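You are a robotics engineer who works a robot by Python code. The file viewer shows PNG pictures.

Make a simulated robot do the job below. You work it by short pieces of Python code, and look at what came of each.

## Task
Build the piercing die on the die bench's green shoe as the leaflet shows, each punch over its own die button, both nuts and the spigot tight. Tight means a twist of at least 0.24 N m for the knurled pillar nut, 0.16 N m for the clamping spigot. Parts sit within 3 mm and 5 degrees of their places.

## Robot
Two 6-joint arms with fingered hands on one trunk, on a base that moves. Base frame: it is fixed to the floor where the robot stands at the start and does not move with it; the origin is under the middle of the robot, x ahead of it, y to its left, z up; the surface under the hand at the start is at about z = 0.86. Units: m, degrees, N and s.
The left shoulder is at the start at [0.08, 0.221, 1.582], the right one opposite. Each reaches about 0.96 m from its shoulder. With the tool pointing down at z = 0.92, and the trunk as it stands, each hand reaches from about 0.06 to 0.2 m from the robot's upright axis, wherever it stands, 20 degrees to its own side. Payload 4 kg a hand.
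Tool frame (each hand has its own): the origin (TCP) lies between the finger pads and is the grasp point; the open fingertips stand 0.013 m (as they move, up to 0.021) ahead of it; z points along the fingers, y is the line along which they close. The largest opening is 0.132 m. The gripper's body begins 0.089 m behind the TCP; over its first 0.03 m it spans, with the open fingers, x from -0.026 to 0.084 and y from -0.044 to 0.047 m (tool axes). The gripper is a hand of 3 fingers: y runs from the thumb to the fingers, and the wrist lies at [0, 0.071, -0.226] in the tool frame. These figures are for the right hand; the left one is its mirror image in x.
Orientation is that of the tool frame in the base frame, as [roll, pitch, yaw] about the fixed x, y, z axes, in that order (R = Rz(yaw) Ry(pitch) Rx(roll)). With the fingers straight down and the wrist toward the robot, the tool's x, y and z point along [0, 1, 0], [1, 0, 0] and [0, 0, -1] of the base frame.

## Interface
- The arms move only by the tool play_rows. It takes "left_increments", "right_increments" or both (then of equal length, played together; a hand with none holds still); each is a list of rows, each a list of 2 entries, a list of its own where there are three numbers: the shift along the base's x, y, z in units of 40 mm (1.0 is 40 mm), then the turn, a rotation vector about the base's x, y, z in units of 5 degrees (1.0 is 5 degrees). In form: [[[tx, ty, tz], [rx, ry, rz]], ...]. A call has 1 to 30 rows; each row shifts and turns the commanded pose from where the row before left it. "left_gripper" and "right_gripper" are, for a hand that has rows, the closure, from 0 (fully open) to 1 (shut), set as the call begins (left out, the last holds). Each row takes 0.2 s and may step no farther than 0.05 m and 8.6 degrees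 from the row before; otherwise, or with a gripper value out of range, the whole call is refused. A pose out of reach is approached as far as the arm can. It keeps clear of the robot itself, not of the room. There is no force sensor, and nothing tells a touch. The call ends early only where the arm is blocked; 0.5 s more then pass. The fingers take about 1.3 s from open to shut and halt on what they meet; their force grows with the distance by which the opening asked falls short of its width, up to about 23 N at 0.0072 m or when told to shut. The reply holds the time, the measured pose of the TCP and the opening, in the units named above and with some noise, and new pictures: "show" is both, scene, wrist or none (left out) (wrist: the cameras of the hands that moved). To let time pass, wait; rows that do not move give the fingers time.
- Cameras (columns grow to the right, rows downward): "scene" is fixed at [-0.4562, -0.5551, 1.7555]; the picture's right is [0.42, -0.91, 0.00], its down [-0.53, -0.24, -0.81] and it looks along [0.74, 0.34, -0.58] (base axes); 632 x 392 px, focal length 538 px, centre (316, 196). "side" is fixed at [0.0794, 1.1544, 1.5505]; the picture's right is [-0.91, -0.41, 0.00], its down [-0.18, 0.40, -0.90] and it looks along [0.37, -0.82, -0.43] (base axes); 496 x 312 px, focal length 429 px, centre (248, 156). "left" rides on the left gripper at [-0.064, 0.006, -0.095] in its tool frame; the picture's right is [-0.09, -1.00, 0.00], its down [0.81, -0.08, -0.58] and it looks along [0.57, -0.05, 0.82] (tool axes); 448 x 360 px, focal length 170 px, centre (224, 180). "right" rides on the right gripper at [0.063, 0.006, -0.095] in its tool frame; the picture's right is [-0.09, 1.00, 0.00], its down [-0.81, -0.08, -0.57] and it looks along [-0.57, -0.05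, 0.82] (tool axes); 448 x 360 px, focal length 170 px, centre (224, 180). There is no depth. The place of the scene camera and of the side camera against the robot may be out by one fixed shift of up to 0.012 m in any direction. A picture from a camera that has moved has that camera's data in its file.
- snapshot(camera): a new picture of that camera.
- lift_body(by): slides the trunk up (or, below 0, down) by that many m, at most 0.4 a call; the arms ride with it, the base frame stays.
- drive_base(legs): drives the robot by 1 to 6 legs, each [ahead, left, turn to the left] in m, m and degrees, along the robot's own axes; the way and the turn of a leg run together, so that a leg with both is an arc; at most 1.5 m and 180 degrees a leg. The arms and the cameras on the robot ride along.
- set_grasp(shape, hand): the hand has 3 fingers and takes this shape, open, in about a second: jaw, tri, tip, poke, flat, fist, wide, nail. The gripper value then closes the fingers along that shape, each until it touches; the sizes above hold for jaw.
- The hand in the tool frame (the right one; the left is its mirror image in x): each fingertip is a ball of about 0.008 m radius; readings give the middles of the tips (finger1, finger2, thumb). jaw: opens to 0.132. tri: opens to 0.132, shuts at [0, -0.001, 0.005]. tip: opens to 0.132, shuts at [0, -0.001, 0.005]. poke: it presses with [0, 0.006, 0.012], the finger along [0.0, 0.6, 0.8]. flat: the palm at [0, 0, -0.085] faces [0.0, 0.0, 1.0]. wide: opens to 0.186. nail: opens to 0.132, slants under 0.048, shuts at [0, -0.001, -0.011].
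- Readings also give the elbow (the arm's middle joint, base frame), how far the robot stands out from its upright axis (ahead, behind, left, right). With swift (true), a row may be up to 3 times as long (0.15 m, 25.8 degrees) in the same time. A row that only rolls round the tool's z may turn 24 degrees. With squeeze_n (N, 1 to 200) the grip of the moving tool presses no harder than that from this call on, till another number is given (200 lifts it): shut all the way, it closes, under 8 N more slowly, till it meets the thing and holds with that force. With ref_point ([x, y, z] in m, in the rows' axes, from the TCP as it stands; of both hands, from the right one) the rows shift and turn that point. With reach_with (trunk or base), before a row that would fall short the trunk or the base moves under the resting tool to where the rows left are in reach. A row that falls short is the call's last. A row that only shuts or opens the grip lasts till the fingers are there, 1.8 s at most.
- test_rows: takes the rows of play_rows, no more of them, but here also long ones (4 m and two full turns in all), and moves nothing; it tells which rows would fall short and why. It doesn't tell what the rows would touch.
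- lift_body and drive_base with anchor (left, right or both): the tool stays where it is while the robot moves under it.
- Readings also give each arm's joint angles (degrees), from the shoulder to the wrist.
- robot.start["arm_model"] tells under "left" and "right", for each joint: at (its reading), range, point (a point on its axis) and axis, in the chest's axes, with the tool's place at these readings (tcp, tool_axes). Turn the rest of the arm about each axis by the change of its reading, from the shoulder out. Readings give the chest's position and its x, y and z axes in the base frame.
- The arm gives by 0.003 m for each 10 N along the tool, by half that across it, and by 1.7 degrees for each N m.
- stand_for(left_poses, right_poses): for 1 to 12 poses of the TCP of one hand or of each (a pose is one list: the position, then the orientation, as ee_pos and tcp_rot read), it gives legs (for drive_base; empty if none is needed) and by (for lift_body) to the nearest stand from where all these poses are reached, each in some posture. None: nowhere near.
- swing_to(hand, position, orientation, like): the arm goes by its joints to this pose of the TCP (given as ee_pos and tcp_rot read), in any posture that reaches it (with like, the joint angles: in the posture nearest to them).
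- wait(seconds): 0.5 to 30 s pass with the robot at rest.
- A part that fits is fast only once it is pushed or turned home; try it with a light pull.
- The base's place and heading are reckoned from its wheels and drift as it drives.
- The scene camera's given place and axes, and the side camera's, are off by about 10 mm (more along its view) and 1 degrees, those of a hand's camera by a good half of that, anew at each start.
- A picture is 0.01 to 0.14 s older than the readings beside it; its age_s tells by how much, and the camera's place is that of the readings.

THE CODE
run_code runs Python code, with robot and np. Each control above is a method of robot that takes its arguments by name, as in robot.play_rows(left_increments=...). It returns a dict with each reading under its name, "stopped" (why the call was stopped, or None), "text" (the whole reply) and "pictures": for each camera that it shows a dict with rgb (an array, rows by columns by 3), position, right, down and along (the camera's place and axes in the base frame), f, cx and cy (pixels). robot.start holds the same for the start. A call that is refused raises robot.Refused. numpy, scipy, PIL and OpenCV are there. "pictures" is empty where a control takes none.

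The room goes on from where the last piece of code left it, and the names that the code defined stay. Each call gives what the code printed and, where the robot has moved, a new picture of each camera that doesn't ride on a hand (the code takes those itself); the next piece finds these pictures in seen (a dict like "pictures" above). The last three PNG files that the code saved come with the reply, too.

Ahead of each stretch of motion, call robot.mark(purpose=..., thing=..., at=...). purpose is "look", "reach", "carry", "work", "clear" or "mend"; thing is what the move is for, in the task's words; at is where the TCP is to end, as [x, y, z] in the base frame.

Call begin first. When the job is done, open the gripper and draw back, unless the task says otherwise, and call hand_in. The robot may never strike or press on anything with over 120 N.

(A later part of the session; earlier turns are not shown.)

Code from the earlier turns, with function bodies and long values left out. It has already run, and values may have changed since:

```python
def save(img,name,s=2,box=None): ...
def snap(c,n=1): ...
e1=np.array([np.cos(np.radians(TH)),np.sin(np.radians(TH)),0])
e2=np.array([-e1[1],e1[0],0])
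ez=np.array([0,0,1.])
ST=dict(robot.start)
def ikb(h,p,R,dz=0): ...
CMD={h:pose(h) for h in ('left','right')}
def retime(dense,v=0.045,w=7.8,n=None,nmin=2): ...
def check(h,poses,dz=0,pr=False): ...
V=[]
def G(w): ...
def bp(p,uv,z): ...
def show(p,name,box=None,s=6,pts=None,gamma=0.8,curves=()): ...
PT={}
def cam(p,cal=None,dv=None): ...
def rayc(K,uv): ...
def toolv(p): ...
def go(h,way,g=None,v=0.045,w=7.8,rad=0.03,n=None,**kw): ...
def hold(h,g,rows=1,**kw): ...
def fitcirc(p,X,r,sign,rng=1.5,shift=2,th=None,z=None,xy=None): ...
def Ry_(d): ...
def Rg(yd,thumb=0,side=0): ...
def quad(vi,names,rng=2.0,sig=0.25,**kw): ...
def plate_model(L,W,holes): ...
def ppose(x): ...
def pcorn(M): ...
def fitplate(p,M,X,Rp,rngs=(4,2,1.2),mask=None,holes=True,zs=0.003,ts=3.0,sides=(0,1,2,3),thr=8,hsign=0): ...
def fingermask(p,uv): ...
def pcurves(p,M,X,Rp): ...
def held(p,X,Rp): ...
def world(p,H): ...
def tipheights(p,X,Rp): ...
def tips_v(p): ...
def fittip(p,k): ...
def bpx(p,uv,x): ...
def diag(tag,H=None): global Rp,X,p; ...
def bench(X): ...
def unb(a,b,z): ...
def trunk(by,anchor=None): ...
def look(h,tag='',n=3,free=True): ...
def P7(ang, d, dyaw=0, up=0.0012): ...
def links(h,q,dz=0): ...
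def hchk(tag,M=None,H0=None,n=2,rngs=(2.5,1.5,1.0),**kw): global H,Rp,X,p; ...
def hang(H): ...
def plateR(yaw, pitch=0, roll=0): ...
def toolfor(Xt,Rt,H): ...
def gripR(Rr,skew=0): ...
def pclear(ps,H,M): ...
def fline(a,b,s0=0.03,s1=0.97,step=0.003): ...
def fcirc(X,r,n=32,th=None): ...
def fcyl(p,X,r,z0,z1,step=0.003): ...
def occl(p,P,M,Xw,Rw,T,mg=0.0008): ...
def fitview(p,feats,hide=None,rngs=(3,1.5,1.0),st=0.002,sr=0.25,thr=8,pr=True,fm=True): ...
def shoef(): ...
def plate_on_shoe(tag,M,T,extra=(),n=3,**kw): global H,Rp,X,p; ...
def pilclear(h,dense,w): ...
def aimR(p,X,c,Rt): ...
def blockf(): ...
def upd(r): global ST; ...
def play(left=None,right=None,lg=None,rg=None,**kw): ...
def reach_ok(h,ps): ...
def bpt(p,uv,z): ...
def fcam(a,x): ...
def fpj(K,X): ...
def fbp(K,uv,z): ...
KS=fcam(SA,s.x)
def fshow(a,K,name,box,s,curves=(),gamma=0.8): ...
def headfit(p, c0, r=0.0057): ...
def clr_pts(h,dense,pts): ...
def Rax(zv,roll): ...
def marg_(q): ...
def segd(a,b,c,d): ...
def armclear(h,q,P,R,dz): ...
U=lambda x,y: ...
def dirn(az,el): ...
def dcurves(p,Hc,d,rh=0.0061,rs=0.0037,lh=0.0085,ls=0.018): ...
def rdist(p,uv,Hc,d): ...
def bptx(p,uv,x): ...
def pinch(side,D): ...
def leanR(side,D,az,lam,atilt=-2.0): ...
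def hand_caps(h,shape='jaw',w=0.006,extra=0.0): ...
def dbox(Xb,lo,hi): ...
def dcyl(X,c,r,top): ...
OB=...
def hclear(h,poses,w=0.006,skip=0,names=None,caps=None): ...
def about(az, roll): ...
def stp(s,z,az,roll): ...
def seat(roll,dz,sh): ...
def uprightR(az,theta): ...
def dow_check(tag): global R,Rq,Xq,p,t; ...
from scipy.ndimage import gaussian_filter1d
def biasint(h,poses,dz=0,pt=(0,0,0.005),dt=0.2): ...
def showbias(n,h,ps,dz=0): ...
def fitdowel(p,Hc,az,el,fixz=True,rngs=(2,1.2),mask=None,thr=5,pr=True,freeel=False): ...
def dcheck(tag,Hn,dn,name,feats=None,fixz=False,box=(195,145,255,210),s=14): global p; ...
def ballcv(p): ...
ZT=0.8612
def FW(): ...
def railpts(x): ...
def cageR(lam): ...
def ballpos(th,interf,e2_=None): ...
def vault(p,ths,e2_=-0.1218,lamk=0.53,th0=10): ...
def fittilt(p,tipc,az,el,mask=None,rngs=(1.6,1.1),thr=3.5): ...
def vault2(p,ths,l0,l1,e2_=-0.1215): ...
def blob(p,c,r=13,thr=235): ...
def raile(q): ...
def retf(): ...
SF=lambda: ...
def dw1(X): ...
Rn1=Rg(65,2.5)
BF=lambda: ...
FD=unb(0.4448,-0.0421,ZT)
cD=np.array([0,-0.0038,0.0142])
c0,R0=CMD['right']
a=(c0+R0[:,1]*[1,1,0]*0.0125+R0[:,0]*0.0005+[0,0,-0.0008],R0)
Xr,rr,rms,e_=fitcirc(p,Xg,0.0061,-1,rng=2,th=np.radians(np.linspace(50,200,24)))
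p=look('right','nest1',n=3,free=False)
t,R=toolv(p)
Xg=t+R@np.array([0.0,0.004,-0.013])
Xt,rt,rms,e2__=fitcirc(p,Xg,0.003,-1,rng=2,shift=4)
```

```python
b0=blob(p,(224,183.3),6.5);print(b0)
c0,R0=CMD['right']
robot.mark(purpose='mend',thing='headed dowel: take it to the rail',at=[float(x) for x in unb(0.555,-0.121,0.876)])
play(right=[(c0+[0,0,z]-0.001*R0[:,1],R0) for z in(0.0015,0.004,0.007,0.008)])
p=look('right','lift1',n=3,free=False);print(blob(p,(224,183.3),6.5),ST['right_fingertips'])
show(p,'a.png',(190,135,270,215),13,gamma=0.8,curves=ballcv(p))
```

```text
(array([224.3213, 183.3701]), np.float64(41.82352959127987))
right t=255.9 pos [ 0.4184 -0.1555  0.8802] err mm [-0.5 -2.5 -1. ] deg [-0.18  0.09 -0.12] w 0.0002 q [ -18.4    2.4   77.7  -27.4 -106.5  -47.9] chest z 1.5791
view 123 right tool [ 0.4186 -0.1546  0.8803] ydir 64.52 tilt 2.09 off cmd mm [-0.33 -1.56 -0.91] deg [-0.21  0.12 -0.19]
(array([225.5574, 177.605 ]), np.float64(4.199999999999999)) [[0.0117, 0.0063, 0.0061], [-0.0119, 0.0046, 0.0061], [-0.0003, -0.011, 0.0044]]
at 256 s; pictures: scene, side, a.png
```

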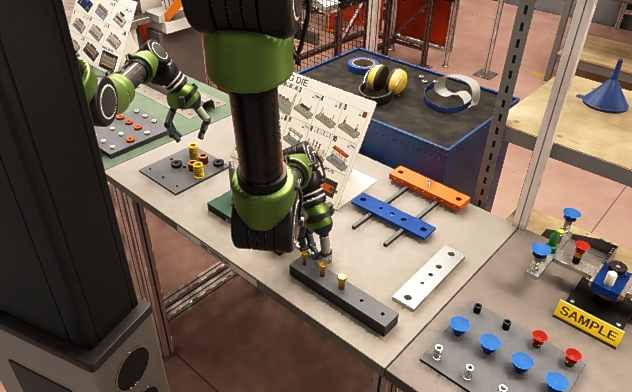

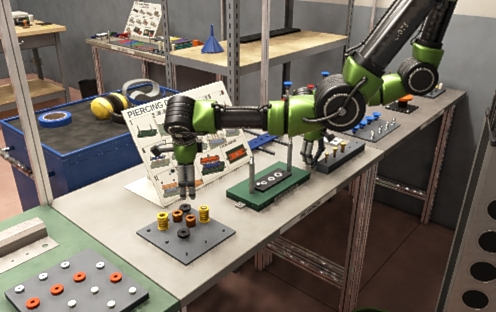

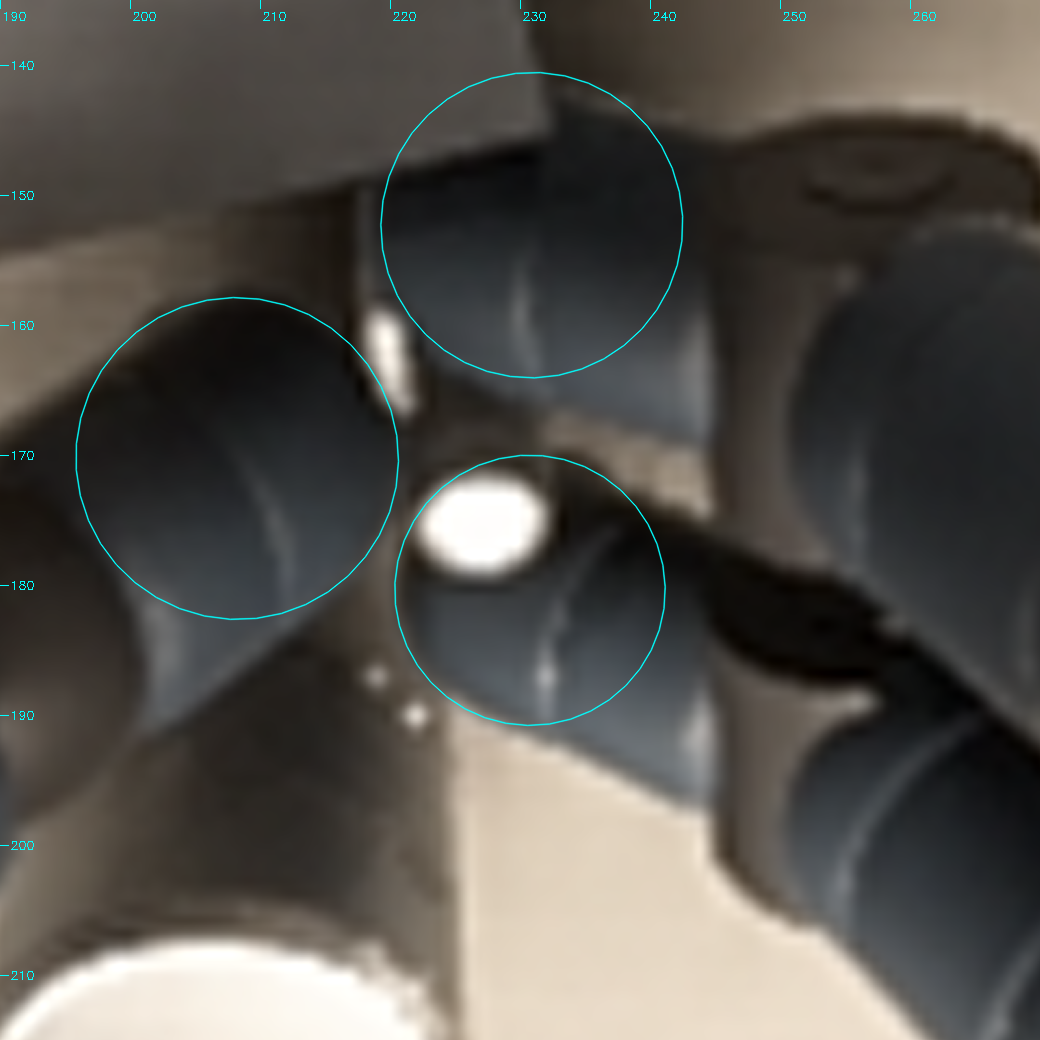

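```python
fitview(p,BF(),pr=True);t,R=toolv(p)
b=blob(p,(227,175),6.5);Xt=bp(p,b[0][None],ZT+0.0272).reshape(3);print(b,bench(Xt),np.round(R.T@(Xt-t)*1e3,2))
FD=np.r_[Xt[:2],ZT]
OB['clamp']=lambda X:dbox(bench(X),(0.45,0.02,0),(0.48,0.047,0.875))
q=V[119]
for uv in((289.5,132),(314,128),(291,155),(314,150)):print(bench(bp(q,np.array([uv],float),ZT+0.008).reshape(3)))
for side in(-1,1):
  c=pinch(side,0.0078)[0]
  for yd in range(35,125,10):
    R=Rg(yd,2.5);t=FD+[0,0,0.020]-R@c
    out=[hclear('right',[(t,R)],w=w_,names=['block','spigot','Ps','Pm','PR','shoe','clamp']) for w_ in(-0.003,0.011)]
    print(side,yd,[{k:float(v[0]) for k,v in a.items() if v[0]<6} for a in out])
```

```text
fitview d mm [ 0.87 -1.47  1.58] +- [0.3  0.15 0.19] deg [ 0.54 -0.08  0.33] | per feat (n,mean,med): [(48, 0.06, 0.2), (16, 0.12, 0.26), (11, 0.14, 0.14), (13, -0.09, 0.09), (14, -0.05, 0.13), (7, -0.09, 0.11)]
(array([227.0699, 175.3144]), np.float64(40.65490184110753)) [ 0.4455 -0.0244  0.8884] [ 1.48  2.77 -6.62]
[0.4507 0.0213 0.8692]
[0.4524 0.0433 0.8692]
[0.4752 0.0226 0.8692]
[0.4753 0.0449 0.8692]
-1 35 [{'block': -4.3, 'Ps': -2.3}, {'block': -8.2, 'Ps': -1.4}]
-1 45 [{'block': -2.4, 'Ps': 5.2}, {'block': -5.4}]
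-1 55 [{'block': -0.8}, {'block': -1.7}]
-1 65 [{'block': -3.6}, {'block': 1.5}]
-1 75 [{'block': -5.2}, {'block': -2.4}]
-1 85 [{'block': -7.2, 'spigot': 2.8}, {'block': -6.3, 'spigot': 3.3}]
-1 95 [{'block': -8.7, 'spigot': -1.7}, {'block': -8.1, 'spigot': -2.0}]
-1 105 [{'block': -8.7, 'spigot': -6.2}, {'block': -8.5, 'spigot': -7.4}]
-1 115 [{'spigot': -9.1, 'block': -8.7}, {'spigot': -9.5, 'block': -8.6}]
1 35 [{'spigot': -4.1, 'block': 3.9}, {'spigot': 0.1, 'block': 0.3}]
1 45 [{'spigot': -1.3}, {'spigot': 4.0, 'block': 4.7}]
1 55 [{'spigot': 1.8}, {'spigot': 2.4}]
1 65 [{'spigot': -0.8}, {'spigot': -0.5}]
1 75 [{'spigot': -5.0}, {'spigot': -4.3}]
1 85 [{'spigot': -8.9, 'block': 5.2}, {'spigot': -8.7, 'block': 5.8}]
1 95 [{'spigot': -9.5, 'block': 2.7}, {'spigot': -9.5, 'block': 3.1}]
1 105 [{'spigot': -9.5, 'block': 0.2}, {'spigot': -9.5, 'block': 0.0}]
1 115 [{'spigot': -9.5, 'block': -2.0}, {'spigot': -9.5, 'block': -3.5}]
at 256 s; pictures: none, as the robot has not moved
```

```python
caps0=hand_caps('right',w=0.005)
CA=np.array([a for a,r in caps0]);CR=np.array([r for a,r in caps0])
def vbox(B,lo,hi): return np.linalg.norm(np.maximum(0,np.maximum(np.array(lo)-B,B-np.array(hi))),axis=-1)
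def vcyl(B,c,r,top): return np.hypot(np.maximum(0,np.hypot(B[...,0]-c[0],B[...,1]-c[1])-r),np.maximum(0,B[...,2]-top))
BM=np.array([e1,e2,ez])
def vclear(B):
    return np.minimum.reduce([vbox(B,(0.376,-0.2835,0),(0.424,-0.0167,0.892)),vcyl(B,(0.4704,-0.0459),0.013,0.9005),vbox(B,(0.451,0.0215,0),(0.4755,0.047,0.8712)),vcyl(B,(0.4635,0.033),0.006,0.876),vbox(B,(0.405,0.046,0),(0.535,0.3145,0.8845)),vcyl(B,bench(PT['PR']),0.008,1.004),vcyl(B,bench(PT['Ps']),0.007,0.928),vcyl(B,bench(PT['Pm']),0.0085,0.928)])
g1=np.arange(0.4195,0.562,0.002);g2=np.arange(-0.0304,0.022,0.001);gy=np.arange(-35,181,5)
CLR=np.zeros((len(g1),len(g2),len(gy)))
for k,yd in enumerate(gy):
    R=Rg(yd,2.5);rel=((CA-np.array([0,0.002,0.0142]))@R.T)@BM.T
    B=np.stack(np.broadcast_arrays(g1[:,None,None]+rel[:,0],g2[None,:,None]+rel[:,1],ZT+rel[:,2]+0*g1[:,None,None]),-1)
    CLR[:,:,k]=(vclear(B)-CR).min(-1)
from scipy import ndimage
s0=(np.argmin(abs(g1-0.4455)),np.argmin(abs(g2+0.0244)),np.argmin(abs(gy-65)));print(CLR[s0])
for thr in np.arange(0.005,-0.003,-0.0005):
    M=CLR>thr;M[s0[0],s0[1]:s0[1]+6,s0[2]]=True
    lab,n=ndimage.label(M,np.ones((3,3,3)))
    if (lab[-1]==lab[s0]).any():print('best clearance',thr,'yaws in corridor',[int(y) for k,y in enumerate(gy) if (lab[26,:,k]==lab[s0]).any()]);break
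show(V[119],'a.png',(275,115,335,170),16,gamma=1.2)
```

```text
0.0028166812283828644
best clearance 0.0045000000000000005 yaws in corridor [-35, -30, 15, 20, 25, 120, 125, 130, 135, 140, 145, 150, 155, 160, 165, 170, 175, 180]
at 256 s; pictures: a.png
```

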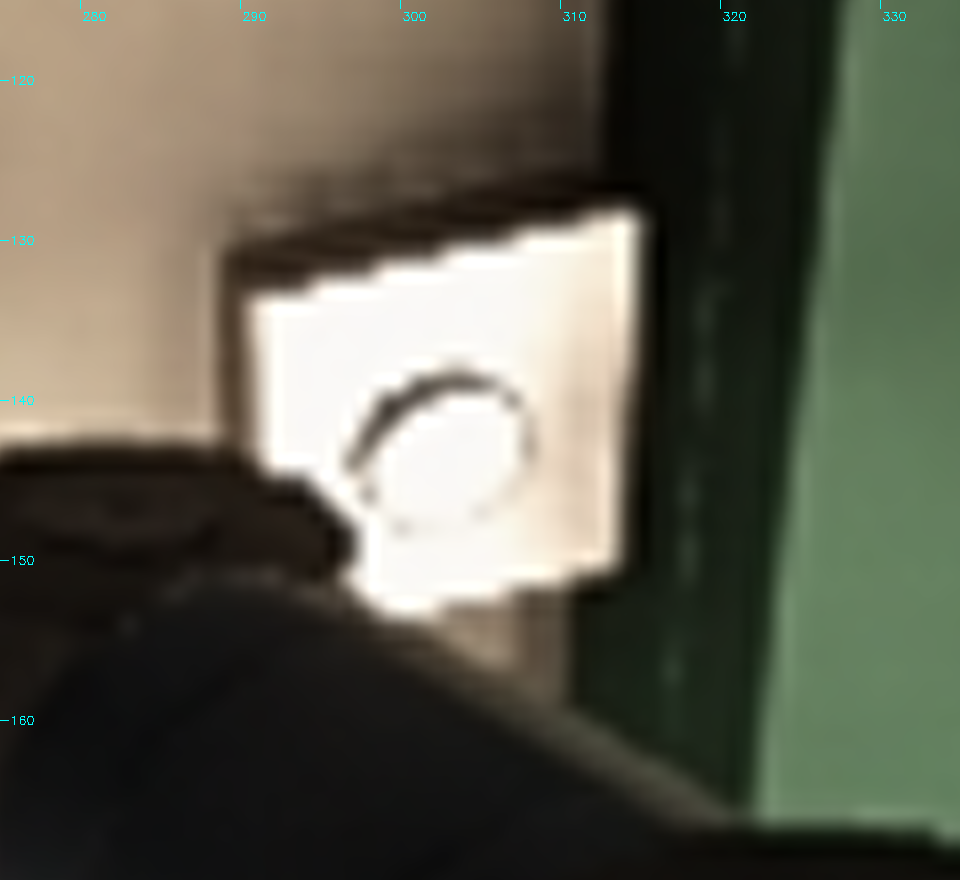

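```python
import heapq,itertools
def plan(s0,goal,thr=0.004):
    dist={s0:0};prev={};Q=[(0,s0)];nb=[d for d in itertools.product((-1,0,1),(-2,-1,0,1,2),(-1,0,1)) if any(d)]
    while Q:
        d,u=heapq.heappop(Q)
        if d>dist[u]:continue
        if u==goal:break
        for a in nb:
            v=(u[0]+a[0],u[1]+a[1],u[2]+a[2])
            if not(0<=v[0]<len(g1) and 0<=v[1]<len(g2) and 18<=v[2]<len(gy)):continue
            c=CLR[v]
            if c<0.002:continue
            w=np.sqrt((2*a[0])**2+a[1]**2+(3*a[2])**2)*(1+(max(0,0.007-c)/0.002)**2)
            if d+w<dist.get(v,1e9):dist[v]=d+w;prev[v]=u;heapq.heappush(Q,(d+w,v))
    path=[goal]
    while path[-1]!=s0:path.append(prev[path[-1]])
    return path[::-1]
goal=(np.argmin(abs(g1-0.5535)),np.argmin(abs(g2+0.019)),np.argmin(abs(gy-110)))
path=plan(tuple(int(x) for x in s0),tuple(int(x) for x in goal))
PP=np.array([[g1[a],g2[b],gy[c]] for a,b,c in path])
PPs=gaussian_filter1d(np.r_[[PP[0]]*6,PP,[PP[-1]]*6],2.0,axis=0,mode='nearest')
def nestpose(x): R=Rg(x[2],2.5);return unb(x[0],x[1],ZT)-R@np.array([0,0.002,0.0142]),R
for x in PPs[::4]:
    t_,R_=nestpose(x);B=(t_+CA@R_.T)@BM.T;c=vclear(B)-CR
    print(np.round(x,4),round(c.min()*1e3,1),c.argmin(),np.round(ikb('right',t_,R_)))
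```

```text
[ 0.4455 -0.0244 65.    ] 2.8 0 [ -19.    3.   76.  -27. -105.  -47.]
[ 0.4455 -0.0241 65.    ] 2.9 0 [ -19.    3.   76.  -27. -105.  -47.]
[ 0.4455 -0.0202 65.    ] 4.1 0 [ -19.    3.   75.  -27. -105.  -47.]
[ 0.4454 -0.0139 65.0713] 5.6 44 [ -20.    4.   75.  -27. -105.  -46.]
[ 0.4428 -0.0087 68.3288] 5.0 44 [ -21.    4.   75.  -28. -104.  -48.]
[ 0.4365 -0.0027 78.6201] 4.3 20 [ -23.    2.   77.  -31. -101.  -55.]
[ 0.4318  0.0038 89.3258] 3.2 46 [-25.   1.  78. -33. -97. -63.]
[  0.4263   0.0088 105.2035] 3.0 46 [-27.  -2.  81. -37. -89. -74.]
[  0.4264   0.009  124.2179] 4.4 47 [-27.  -5.  84. -38. -78. -89.]
[  0.4335   0.0068 134.2175] 6.8 46 [-26.  -5.  85. -38. -71. -98.]
[  0.4415   0.002  134.9971] 3.8 18 [ -24.   -5.   85.  -37.  -69. -100.]
[  0.4495  -0.003  135.    ] 2.5 19 [ -23.   -5.   84.  -37.  -68. -102.]
[  0.4575  -0.0059 135.    ] 4.0 7 [ -22.   -4.   84.  -37.  -68. -103.]
[  0.4655  -0.0086 135.    ] 6.6 20 [ -20.   -3.   83.  -37.  -67. -104.]
[  0.4735  -0.0094 135.    ] 7.2 20 [ -20.   -2.   82.  -37.  -66. -104.]
[  0.4815  -0.0094 135.    ] 7.2 20 [ -19.   -1.   81.  -37.  -66. -105.]
[  0.4895  -0.0094 135.    ] 8.9 21 [ -18.   -0.   80.  -37.  -65. -105.]
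[  0.4975  -0.0094 135.    ] 11.9 1 [ -17.    1.   79.  -37.  -65. -106.]
[  0.5055  -0.0094 135.    ] 15.1 4 [ -17.    2.   77.  -36.  -64. -106.]
[  0.5135  -0.0094 135.    ] 17.3 8 [ -16.    3.   76.  -36.  -64. -107.]
[  0.5215  -0.0094 135.    ] 20.9 8 [ -15.    4.   75.  -36.  -63. -107.]
[  0.5295  -0.0096 134.9997] 25.2 9 [ -15.    5.   73.  -36.  -63. -108.]
[  0.5375  -0.0116 134.7337] 27.6 25 [ -14.    6.   72.  -36.  -62. -108.]
[  0.5455  -0.0154 128.1703] 29.8 25 [ -13.    8.   70.  -37.  -65. -103.]
[  0.5519  -0.0186 113.8885] 31.8 26 [-13.  11.  66. -39. -73. -90.]
[  0.5535  -0.0194 110.0739] 32.9 26 [-13.  12.  65. -39. -75. -87.]
at 256 s; pictures: none, as the robot has not moved
```

```python
cD=np.array([0,0.0028,0.0147])
a=aimR(p,FD,cD,Rg(65,2.5));print(np.round((a[0]-CMD['right'][0])*1e3,1))
c0,R0=CMD['right']
play(right=[(c0+(a[0]-c0)*[1,1,0],a[1]),(c0+(a[0]-c0)*[1,1,0.4],a[1]),a],rg=G(0.013),squeeze_n=200)
p=look('right','recage',n=3,free=False);fitview(p,BF(),pr=False);t,R=toolv(p);print('tool',bench(t))
b=blob(p,(226,182),7.5);Xt=bp(p,b[0][None],ZT+0.0272).reshape(3);print(b,bench(Xt),np.round(R.T@(Xt-t)*1e3,2))
show(p,'a.png',(190,135,270,215),13,gamma=0.8,curves=ballcv(p))
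```

```text
[-1.7 -0.3 -5.9]
right t=257.0 pos [ 0.4175 -0.1555  0.8783] err mm [ 0.3 -2.2  3. ] deg [-0.2  -0.15 -0.36] w 0.0142 q [ -18.7    2.    77.6  -27.5 -105.7  -47.1] chest z 1.5808
view 124 right tool [ 0.4178 -0.1551  0.8784] ydir 64.55 tilt 2.19 off cmd mm [ 0.56 -1.73  3.11] deg [-0.18 -0.19 -0.32]
tool [ 0.4456 -0.0272  0.8789]
code167:4: RuntimeWarning: invalid value encountered in divide
  return np.array([(w*xx).sum(),(w*yy).sum()])/w.sum(),w.sum()
(array([nan, nan]), np.float64(0.0)) [nan nan nan] [nan nan nan]
at 257 s; pictures: scene, side, a.png
```

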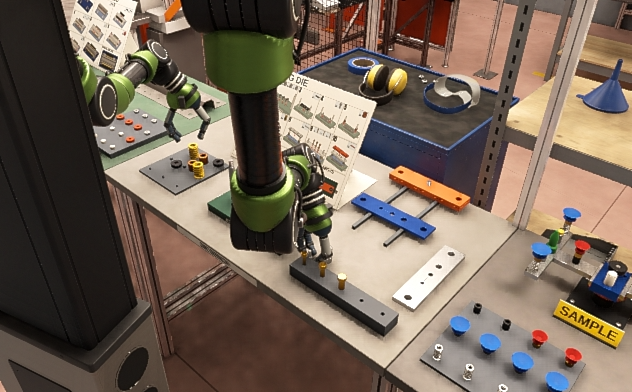

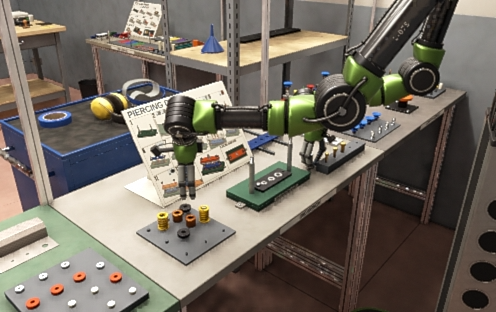

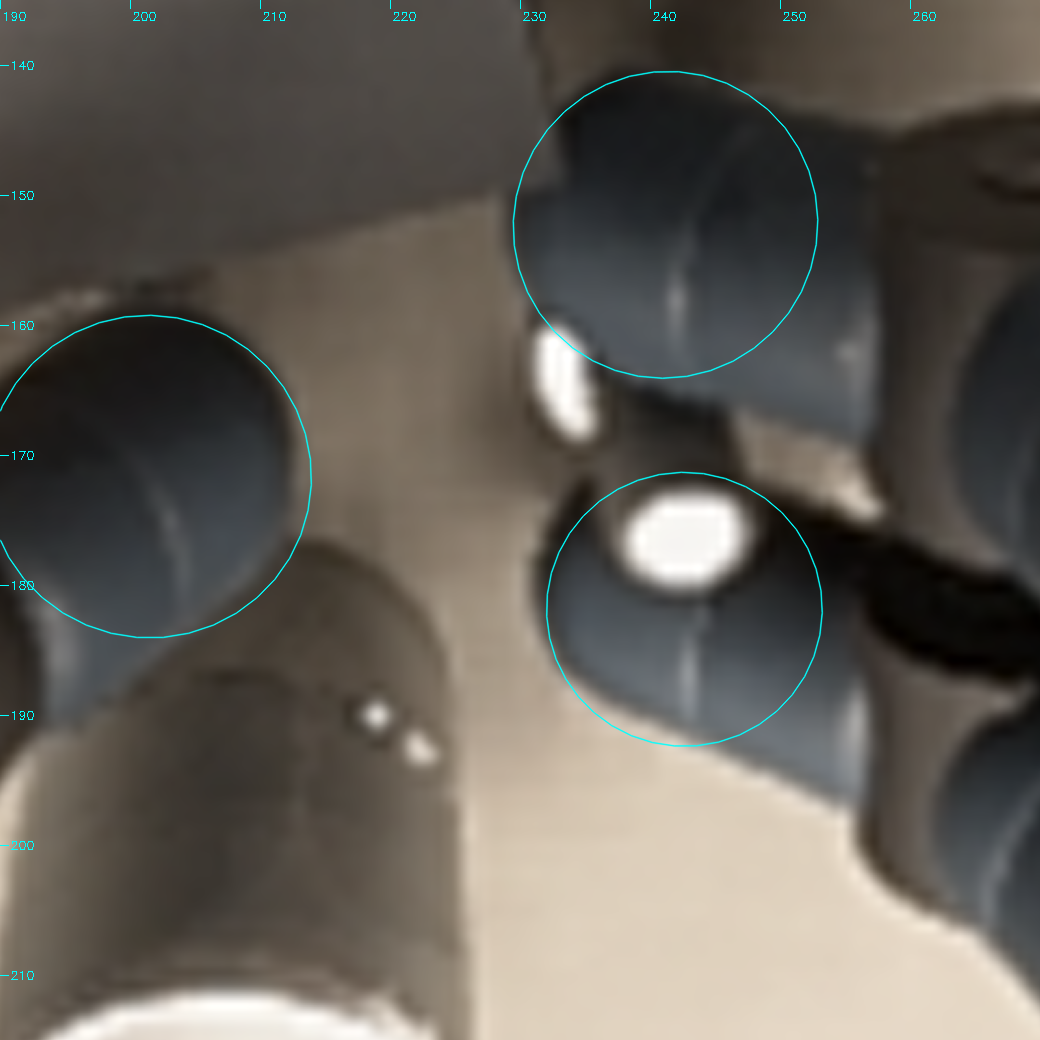

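```python
b0=blob(p,(242.7,176.4),7);print(b0,ST['right_fingertips'])
c0,R0=CMD['right']
play(right=[(c0+[0,0,z],R0) for z in(0.003,0.007,0.009)])
p=look('right','off rim',n=3,free=False);fitview(p,BF(),pr=False);t,R=toolv(p);print('tool',bench(t))
b=blob(p,(242.7,174),8);Xt=bp(p,b[0][None],ZT+0.0272).reshape(3);print(b,bench(Xt),np.round(R.T@(Xt-t)*1e3,2),ST['right_fingertips'])
show(p,'a.png',(190,135,270,215),13,gamma=0.8,curves=ballcv(p))
```

```text
(array([242.6376, 176.4148]), np.float64(39.2588233498966)) [[0.0113, 0.0133, 0.0057], [-0.0126, 0.0135, 0.0041], [-0.0005, -0.0159, 0.0035]]
right t=258.0 pos [ 0.416  -0.1556  0.8841] err mm [-1.2 -2.3 -0.2] deg [-0.07 -0.1  -0.26] w 0.0139 q [ -18.7    1.6   79.   -27.7 -106.8  -47.6] chest z 1.5789
view 125 right tool [ 0.417  -0.1549  0.8845] ydir 64.53 tilt 2.15 off cmd mm [-0.2  -1.62  0.25] deg [-0.15 -0.09 -0.34]
tool [ 0.445  -0.0277  0.8846]
(array([243.3577, 171.5603]), np.float64(40.35686304428998)) [ 0.4457 -0.014   0.8884] [ 1.26 13.85 -3.15] [[0.012, 0.0155, 0.0064], [-0.0117, 0.0145, 0.0062], [-0.0005, -0.0159, 0.0035]]
at 258 s; pictures: scene, side, a.png
```

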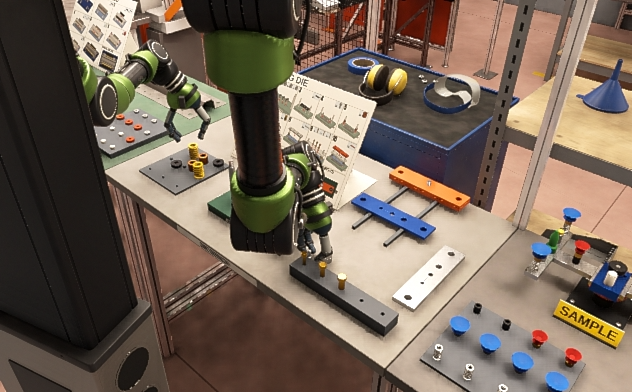

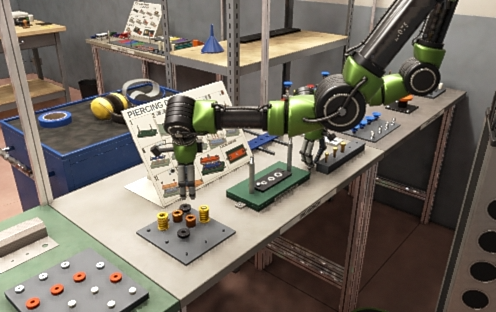

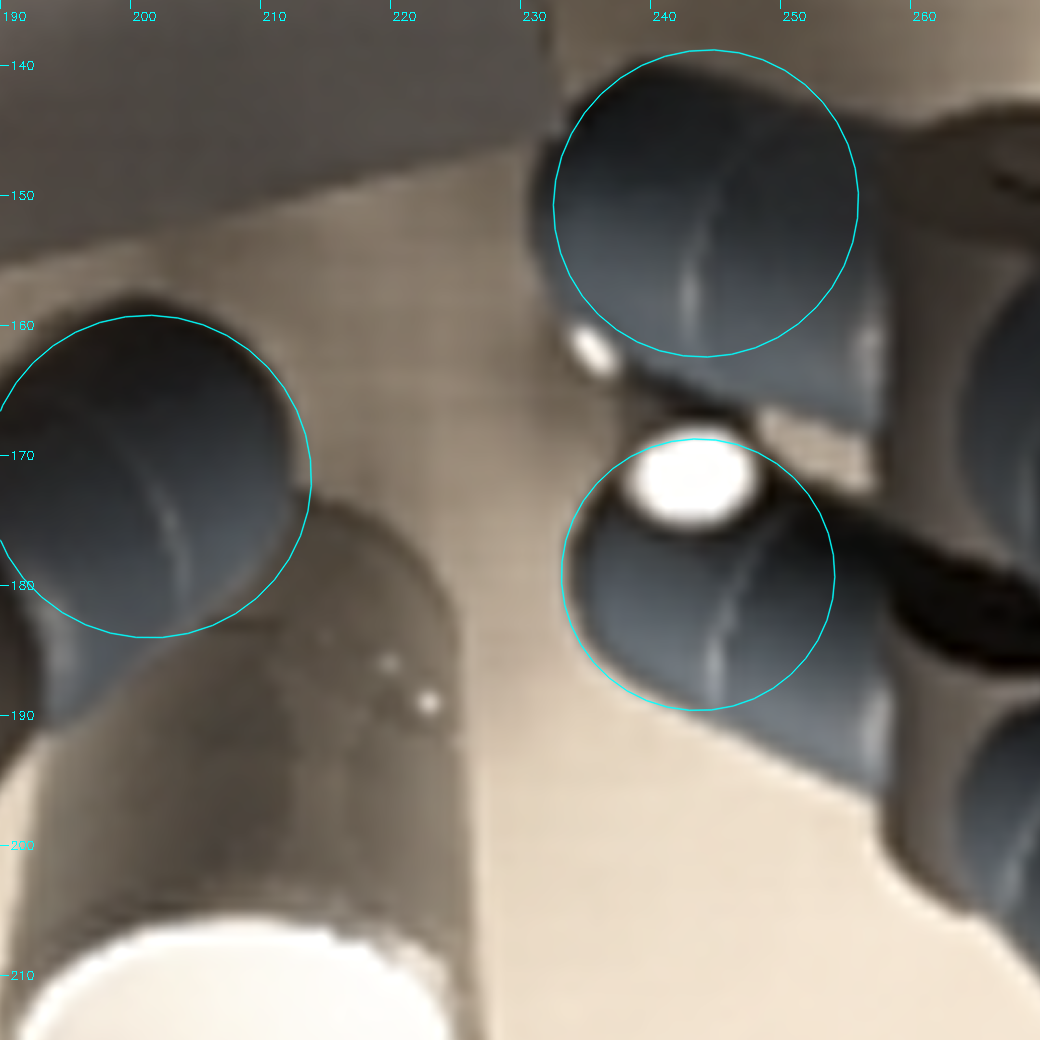

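```python
LD=0.0258
Xt=bp(p,b[0][None],ZT+LD).reshape(3);print(bench(Xt),np.round(R.T@(Xt-t)*1e3,2))
FD=np.r_[Xt[:2],ZT]
a=aimR(p,FD,np.array([0,0.0022,0.0143]),Rg(65,2.5));c0,R0=CMD['right'];dd=a[0]-c0;print(np.round(dd*1e3,1))
play(right=[(c0+dd*[f,f,g],a[1]) for f,g in((0.25,0),(0.65,0),(1,0.05),(1,0.4),(1,0.8),(1,1))])
p=look('right','recage2',n=3,free=False);fitview(p,BF(),pr=False);t,R=toolv(p);print('tool',bench(t))
b=blob(p,(226,182),8.5);Xt=bp(p,b[0][None],ZT+LD).reshape(3);print(b,bench(Xt),np.round(R.T@(Xt-t)*1e3,2))
show(p,'a.png',(190,135,270,215),13,gamma=0.8,curves=ballcv(p))
```

```text
[ 0.4466 -0.0139  0.887 ] [ 0.35 13.95 -1.74]
[ 4.4 10.1 -9.2]
right t=260.2 pos [ 0.4203 -0.1454  0.8756] err mm [-1.3 -2.2  0.6] deg [-0.44  0.12  0.12] w 0.0139 q [ -20.1    3.5   75.3  -27.1 -106.   -46. ] chest z 1.5789
view 126 right tool [ 0.4215 -0.1449  0.8757] ydir 64.98 tilt 1.71 off cmd mm [-0.02 -1.66  0.64] deg [-0.42  0.15  0.  ]
tool [ 0.4458 -0.0168  0.8759]
(array([231.9088, 180.5318]), np.float64(26.223529411764705)) [ 0.4465 -0.0115  0.887 ] [ -0.03   5.76 -10.85]
at 260 s; pictures: scene, side, a.png
```

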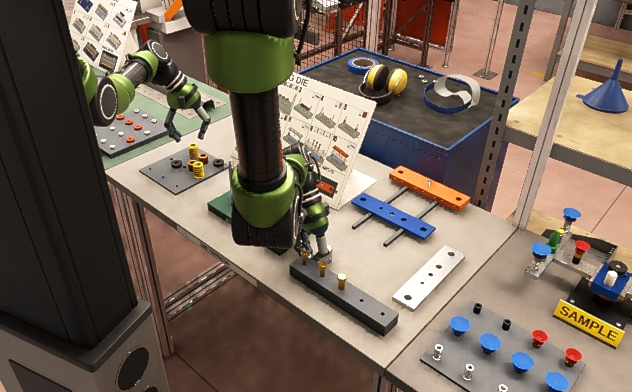

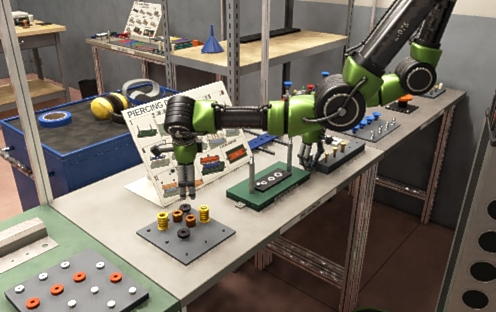

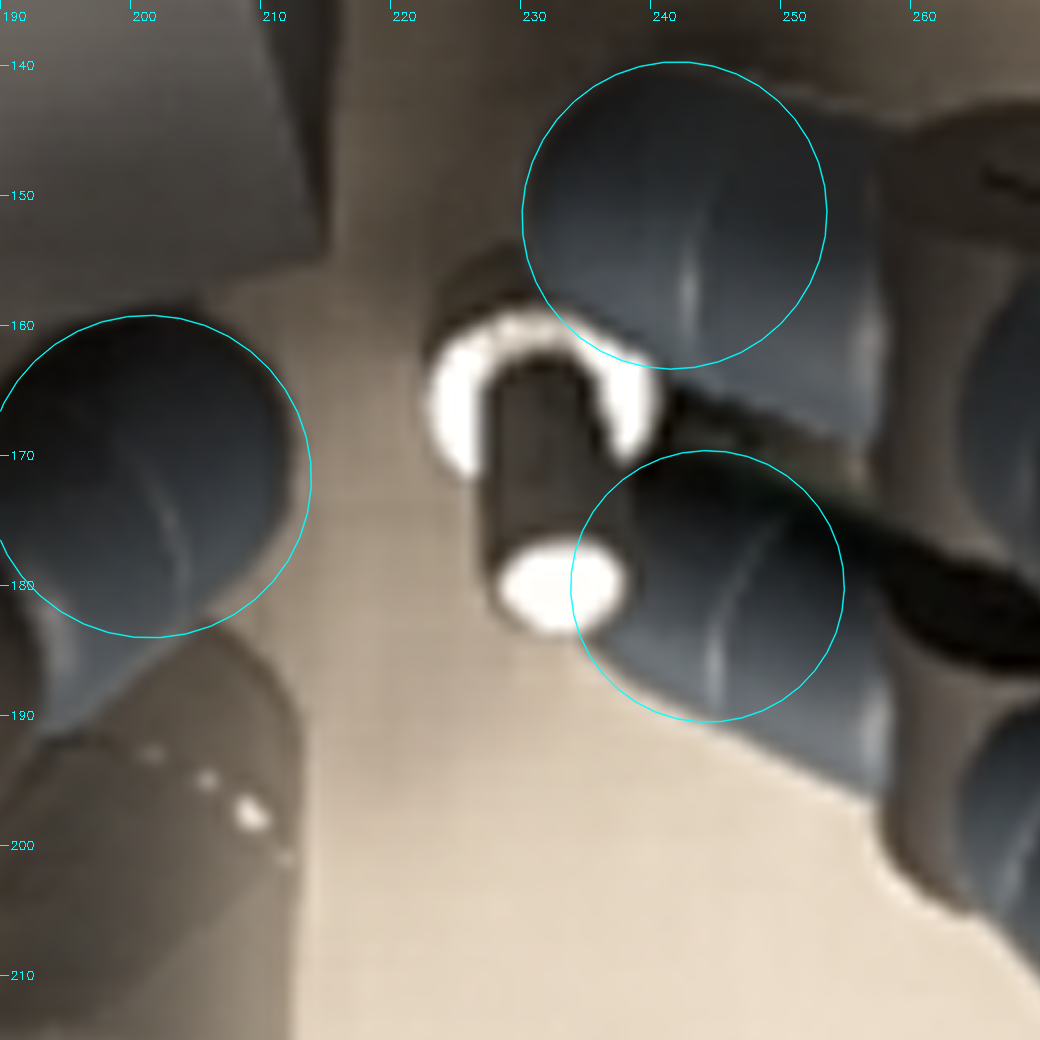

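```python
RE=(0.6038,-0.0198)
W_=[x for x in PPs if x[1]>-0.0135 or x[0]>0.45]
W_=[x for x in W_ if x[0]<0.50]
W_+=[np.array([0.50+0.062*s,-0.0094+(RE[1]+0.0094)*(3*s*s-2*s**3),135-23.7*np.clip((s-0.3)/0.7,0,1)]) for s in np.linspace(0.05,1,20)]
dense=[CMD['right']]+[aimR(p,unb(x[0],x[1],ZT),np.array([0,0.002,0.0146]),Rg(x[2],2.3)) for x in W_]
ps=retime(dense,0.012,6)
print(len(ps),check('right',ps))
if len(ps)<=30 and reach_ok('right',ps):
    play(right=ps,rg=G(0.0075))
    p=look('right','slid',n=3,free=False)
    show(p,'a.png',(170,130,290,250),9,gamma=0.8,curves=ballcv(p));show(p,'b.png')
```

```text
25 9.691129730492761
right t=265.6 pos [ 0.5316 -0.1838  0.8748] err mm [-1.3 -1.8 -0. ] deg [-0.14 -0.08  0.11] w 0.0074 q [-12.5  11.5  65.2 -39.2 -74.  -88.2] chest z 1.579
view 127 right tool [ 0.5315 -0.1835  0.8743] ydir 111.06 tilt 2.07 off cmd mm [-1.46 -1.45 -0.53] deg [-0.16 -0.11  0.07]
at 266 s; pictures: scene, side, a.png, b.png
```

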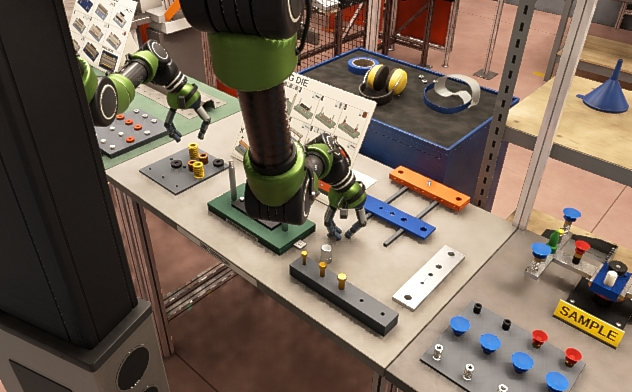

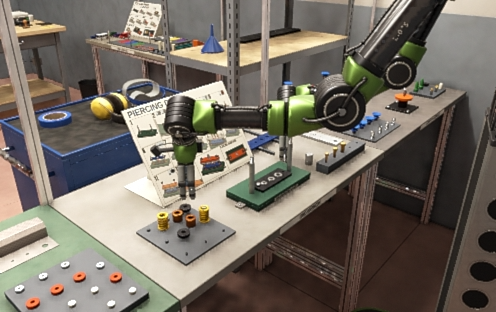

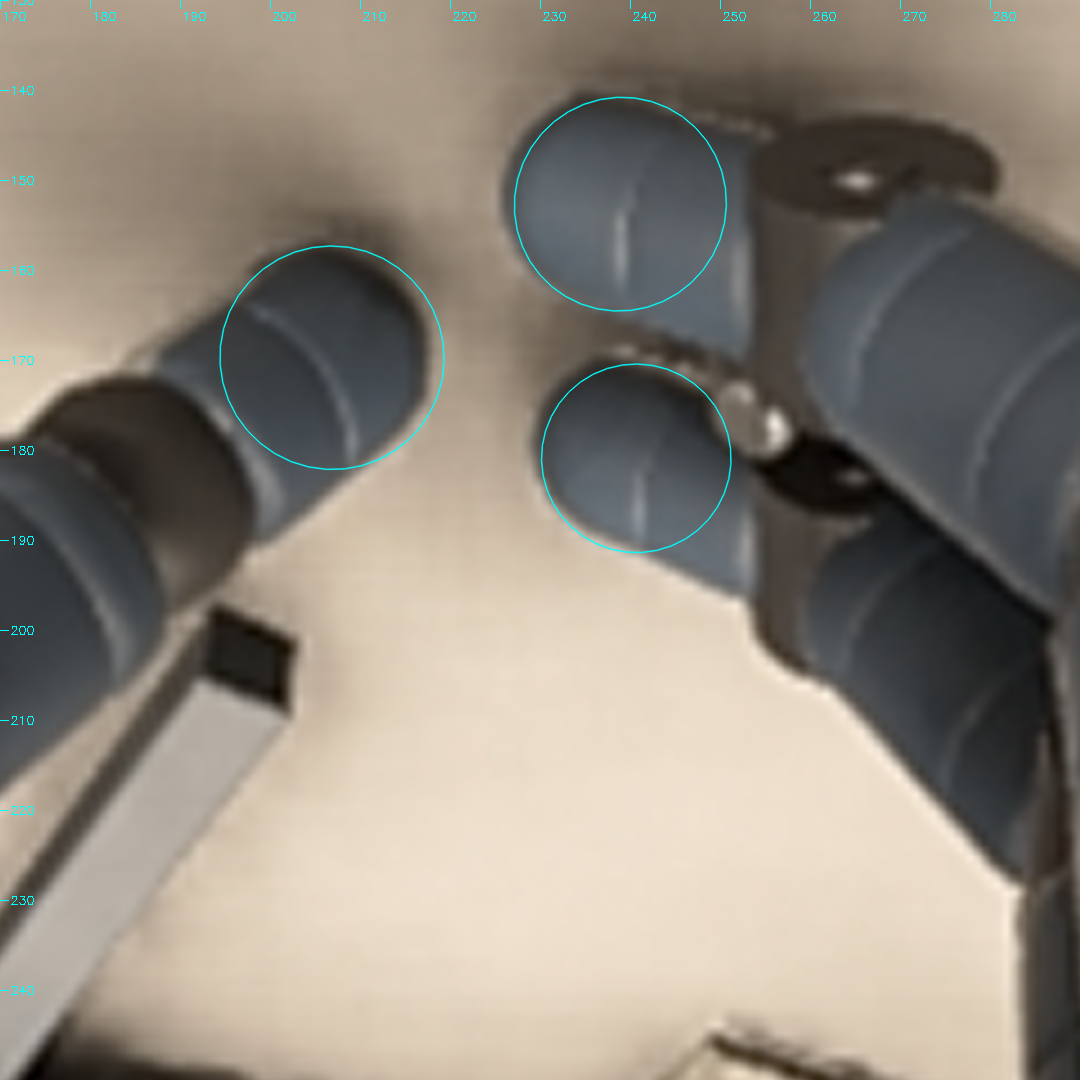

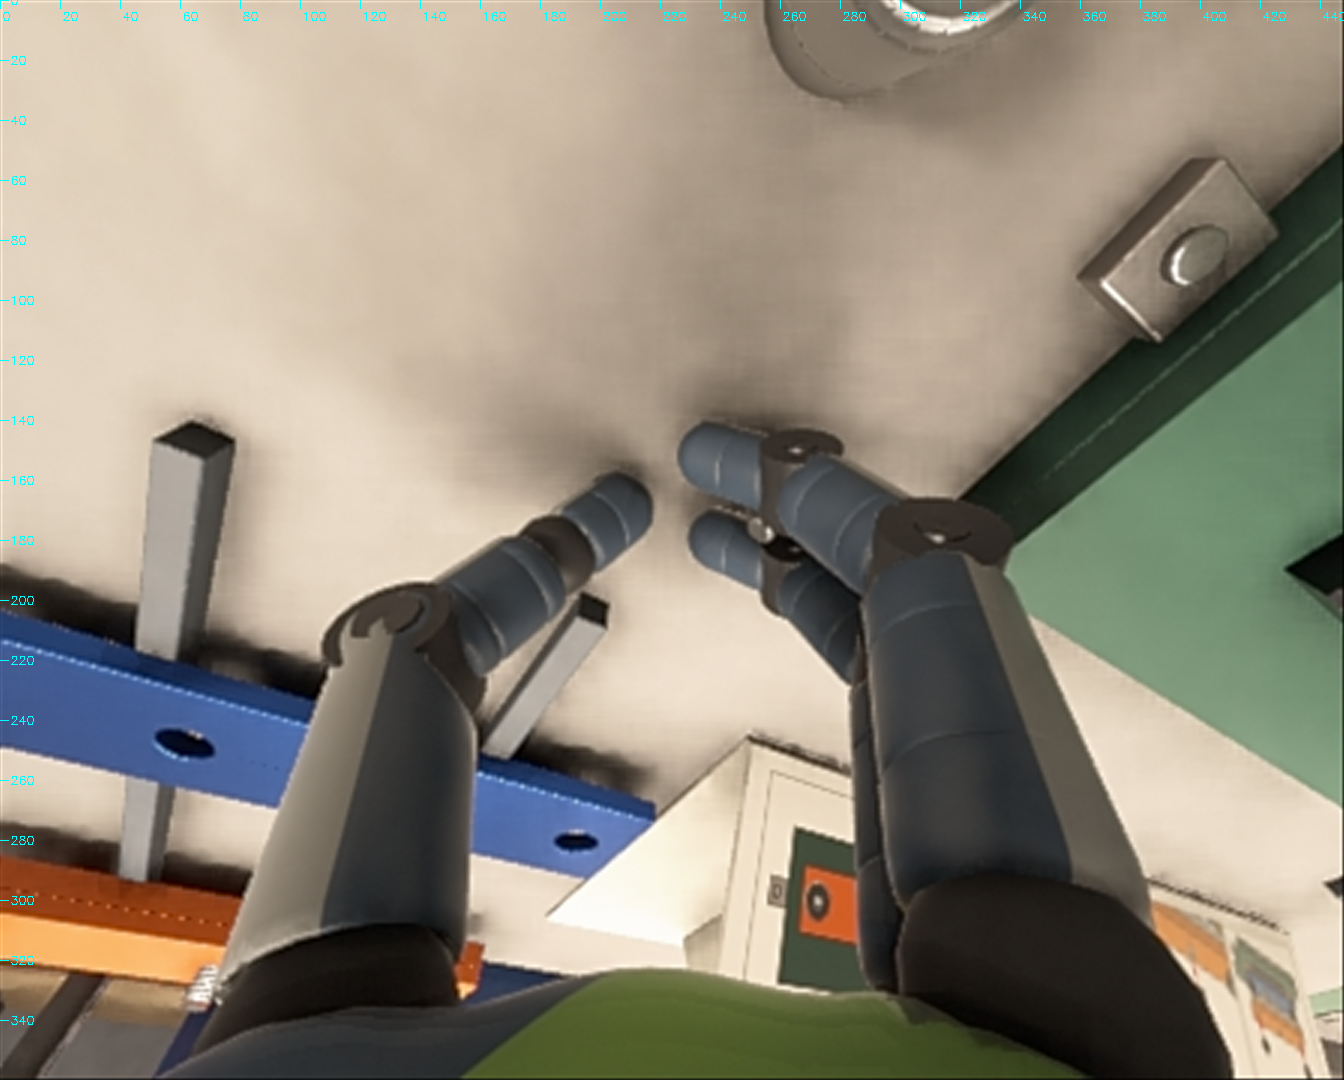

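```python
p=look('right','slid b',n=8,free=False)
show(p,'a.png',(220,135,280,195),17,gamma=0.55)
q=snap('scene',8);save(q,'b.png',16,(315,205,370,250))
q2=snap('side',8);save(q2,'c.png',16,(255,125,315,180))
print(ST['right_fingertips'])
```

```text
view 128 right tool [ 0.5315 -0.1835  0.8743] ydir 111.06 tilt 2.07 off cmd mm [-1.46 -1.45 -0.53] deg [-0.16 -0.11  0.07]
[[0.0116, 0.0117, 0.0048], [-0.0123, 0.0121, 0.0051], [0.0003, -0.0119, 0.0043]]
at 266 s; pictures: a.png, b.png, c.png
```

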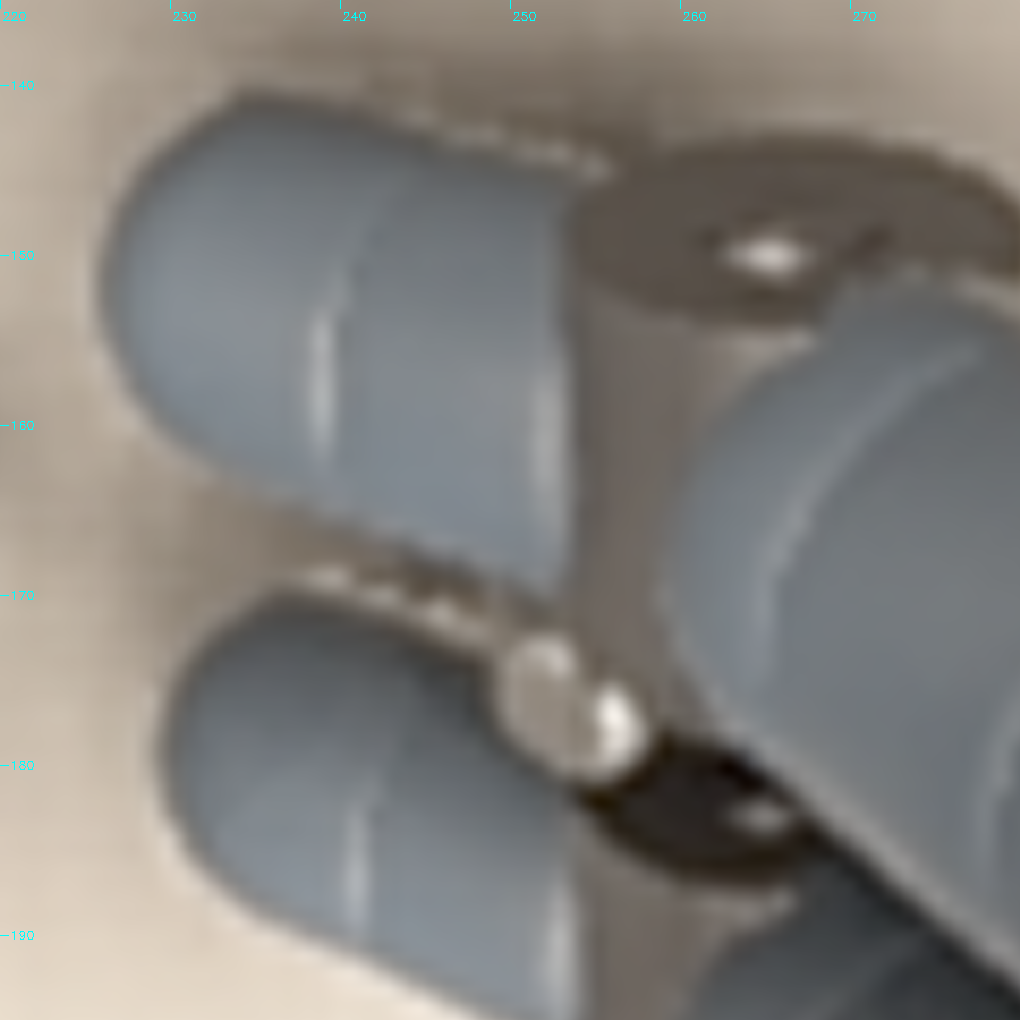

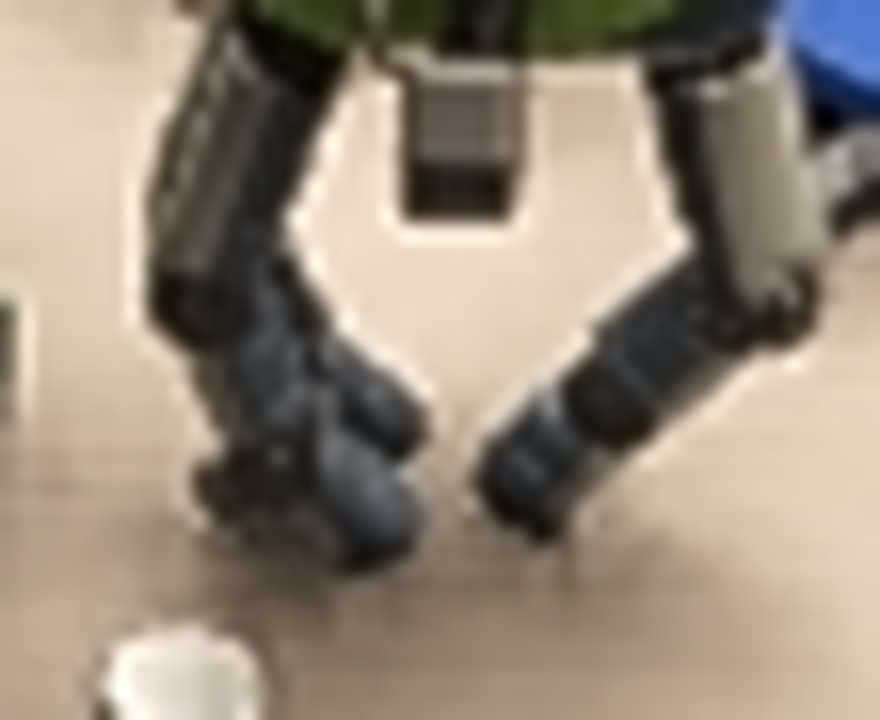

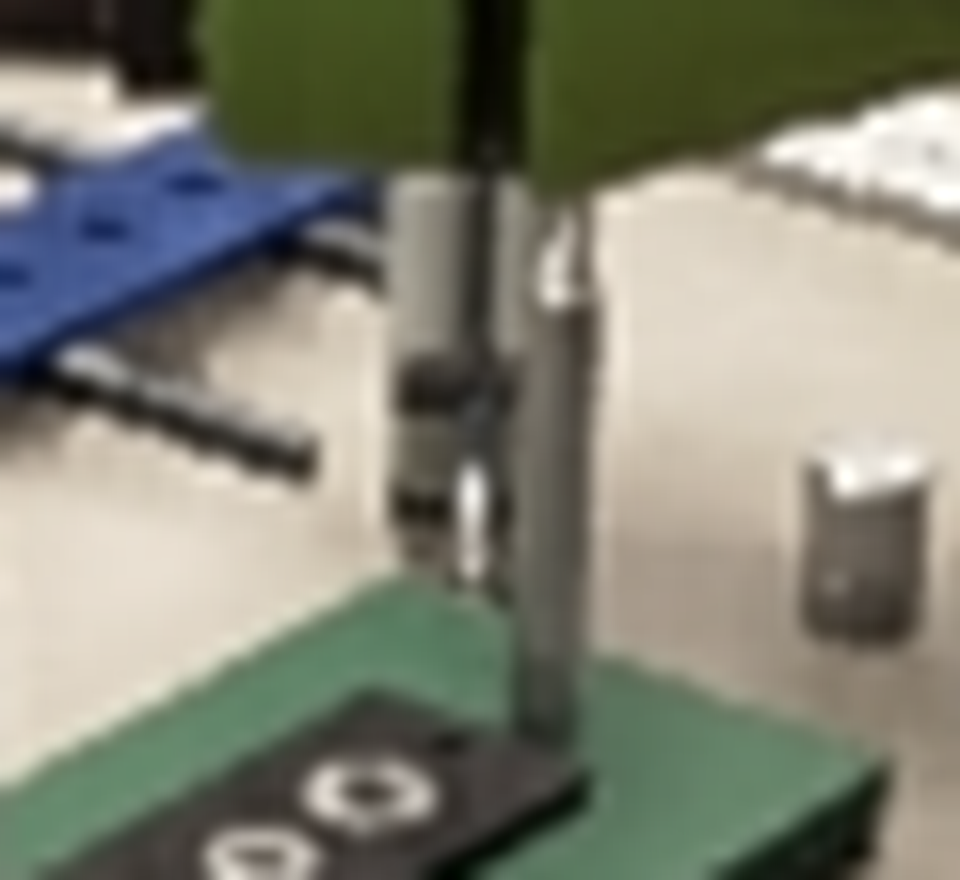

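```python
RF=lambda:[fline(unb(0.606,-0.1206+s*0.005,ZT+0.0106),unb(0.67,-0.1206+s*0.005,ZT+0.0106)) for s in(1,-1)]+[fline(PT['shFL'],PT['shFR']),fline(PT['shFR'],PT['shNR']),fline(unb(0.6036,-0.1252,ZT+0.0106),unb(0.6036,-0.116,ZT+0.0106))]
e=fitview(p,RF(),st=0.0015)
t,R=toolv(p);print(bench(t))
K=cam(p);d=R.T@rayc(K,np.array([[252.6,176.6]]))[0];o=R.T@(K[0]-t);tipT=o+d*(0-o[0])/d[0];print('tip',tipT*1e3)
for uv in((193.7,197.2),(203.2,201.3)):print('rail',bench(bp(p,np.array([uv],float),ZT).reshape(3)))
for nm,a in(('F1',(12,11.7,5)),('F2',(-12,12,5)),('T',(0,-12,4)),('DIP1',(12,25.4,-12.4)),('h1',(0,30,9)),('h2',(0,35,5)),('h3',(0,38,0))):print(nm,np.round(fpj(KS,(t+R@np.array(a)*1e-3)[None]),1) if fpj.__code__.co_argcount==2 else '')
```

```text
fitview d mm [-1.01  0.82  1.22] +- [0.62 0.67 0.28] deg [-0.07  0.03  0.01] | per feat (n,mean,med): [(20, 0.21, 0.25), (20, -0.27, 0.26), (14, 0.0, 0.01), (4, -0.08, 0.17)]
[ 0.5606 -0.0218  0.8754]
tip [ 0.     19.4383 -8.0898]
rail [ 0.6039 -0.0248  0.8612]
rail [ 0.6039 -0.0153  0.8612]
F1 [[337.2 236.9]]
F2 [[337.4 230.8]]
T [[346.8 234.3]]
DIP1 [[332.1 231.1]]
h1 [[329.9 234.4]]
h2 [[328.  233.1]]
h3 [[327.  231.4]]
at 266 s; pictures: none, as the robot has not moved
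```

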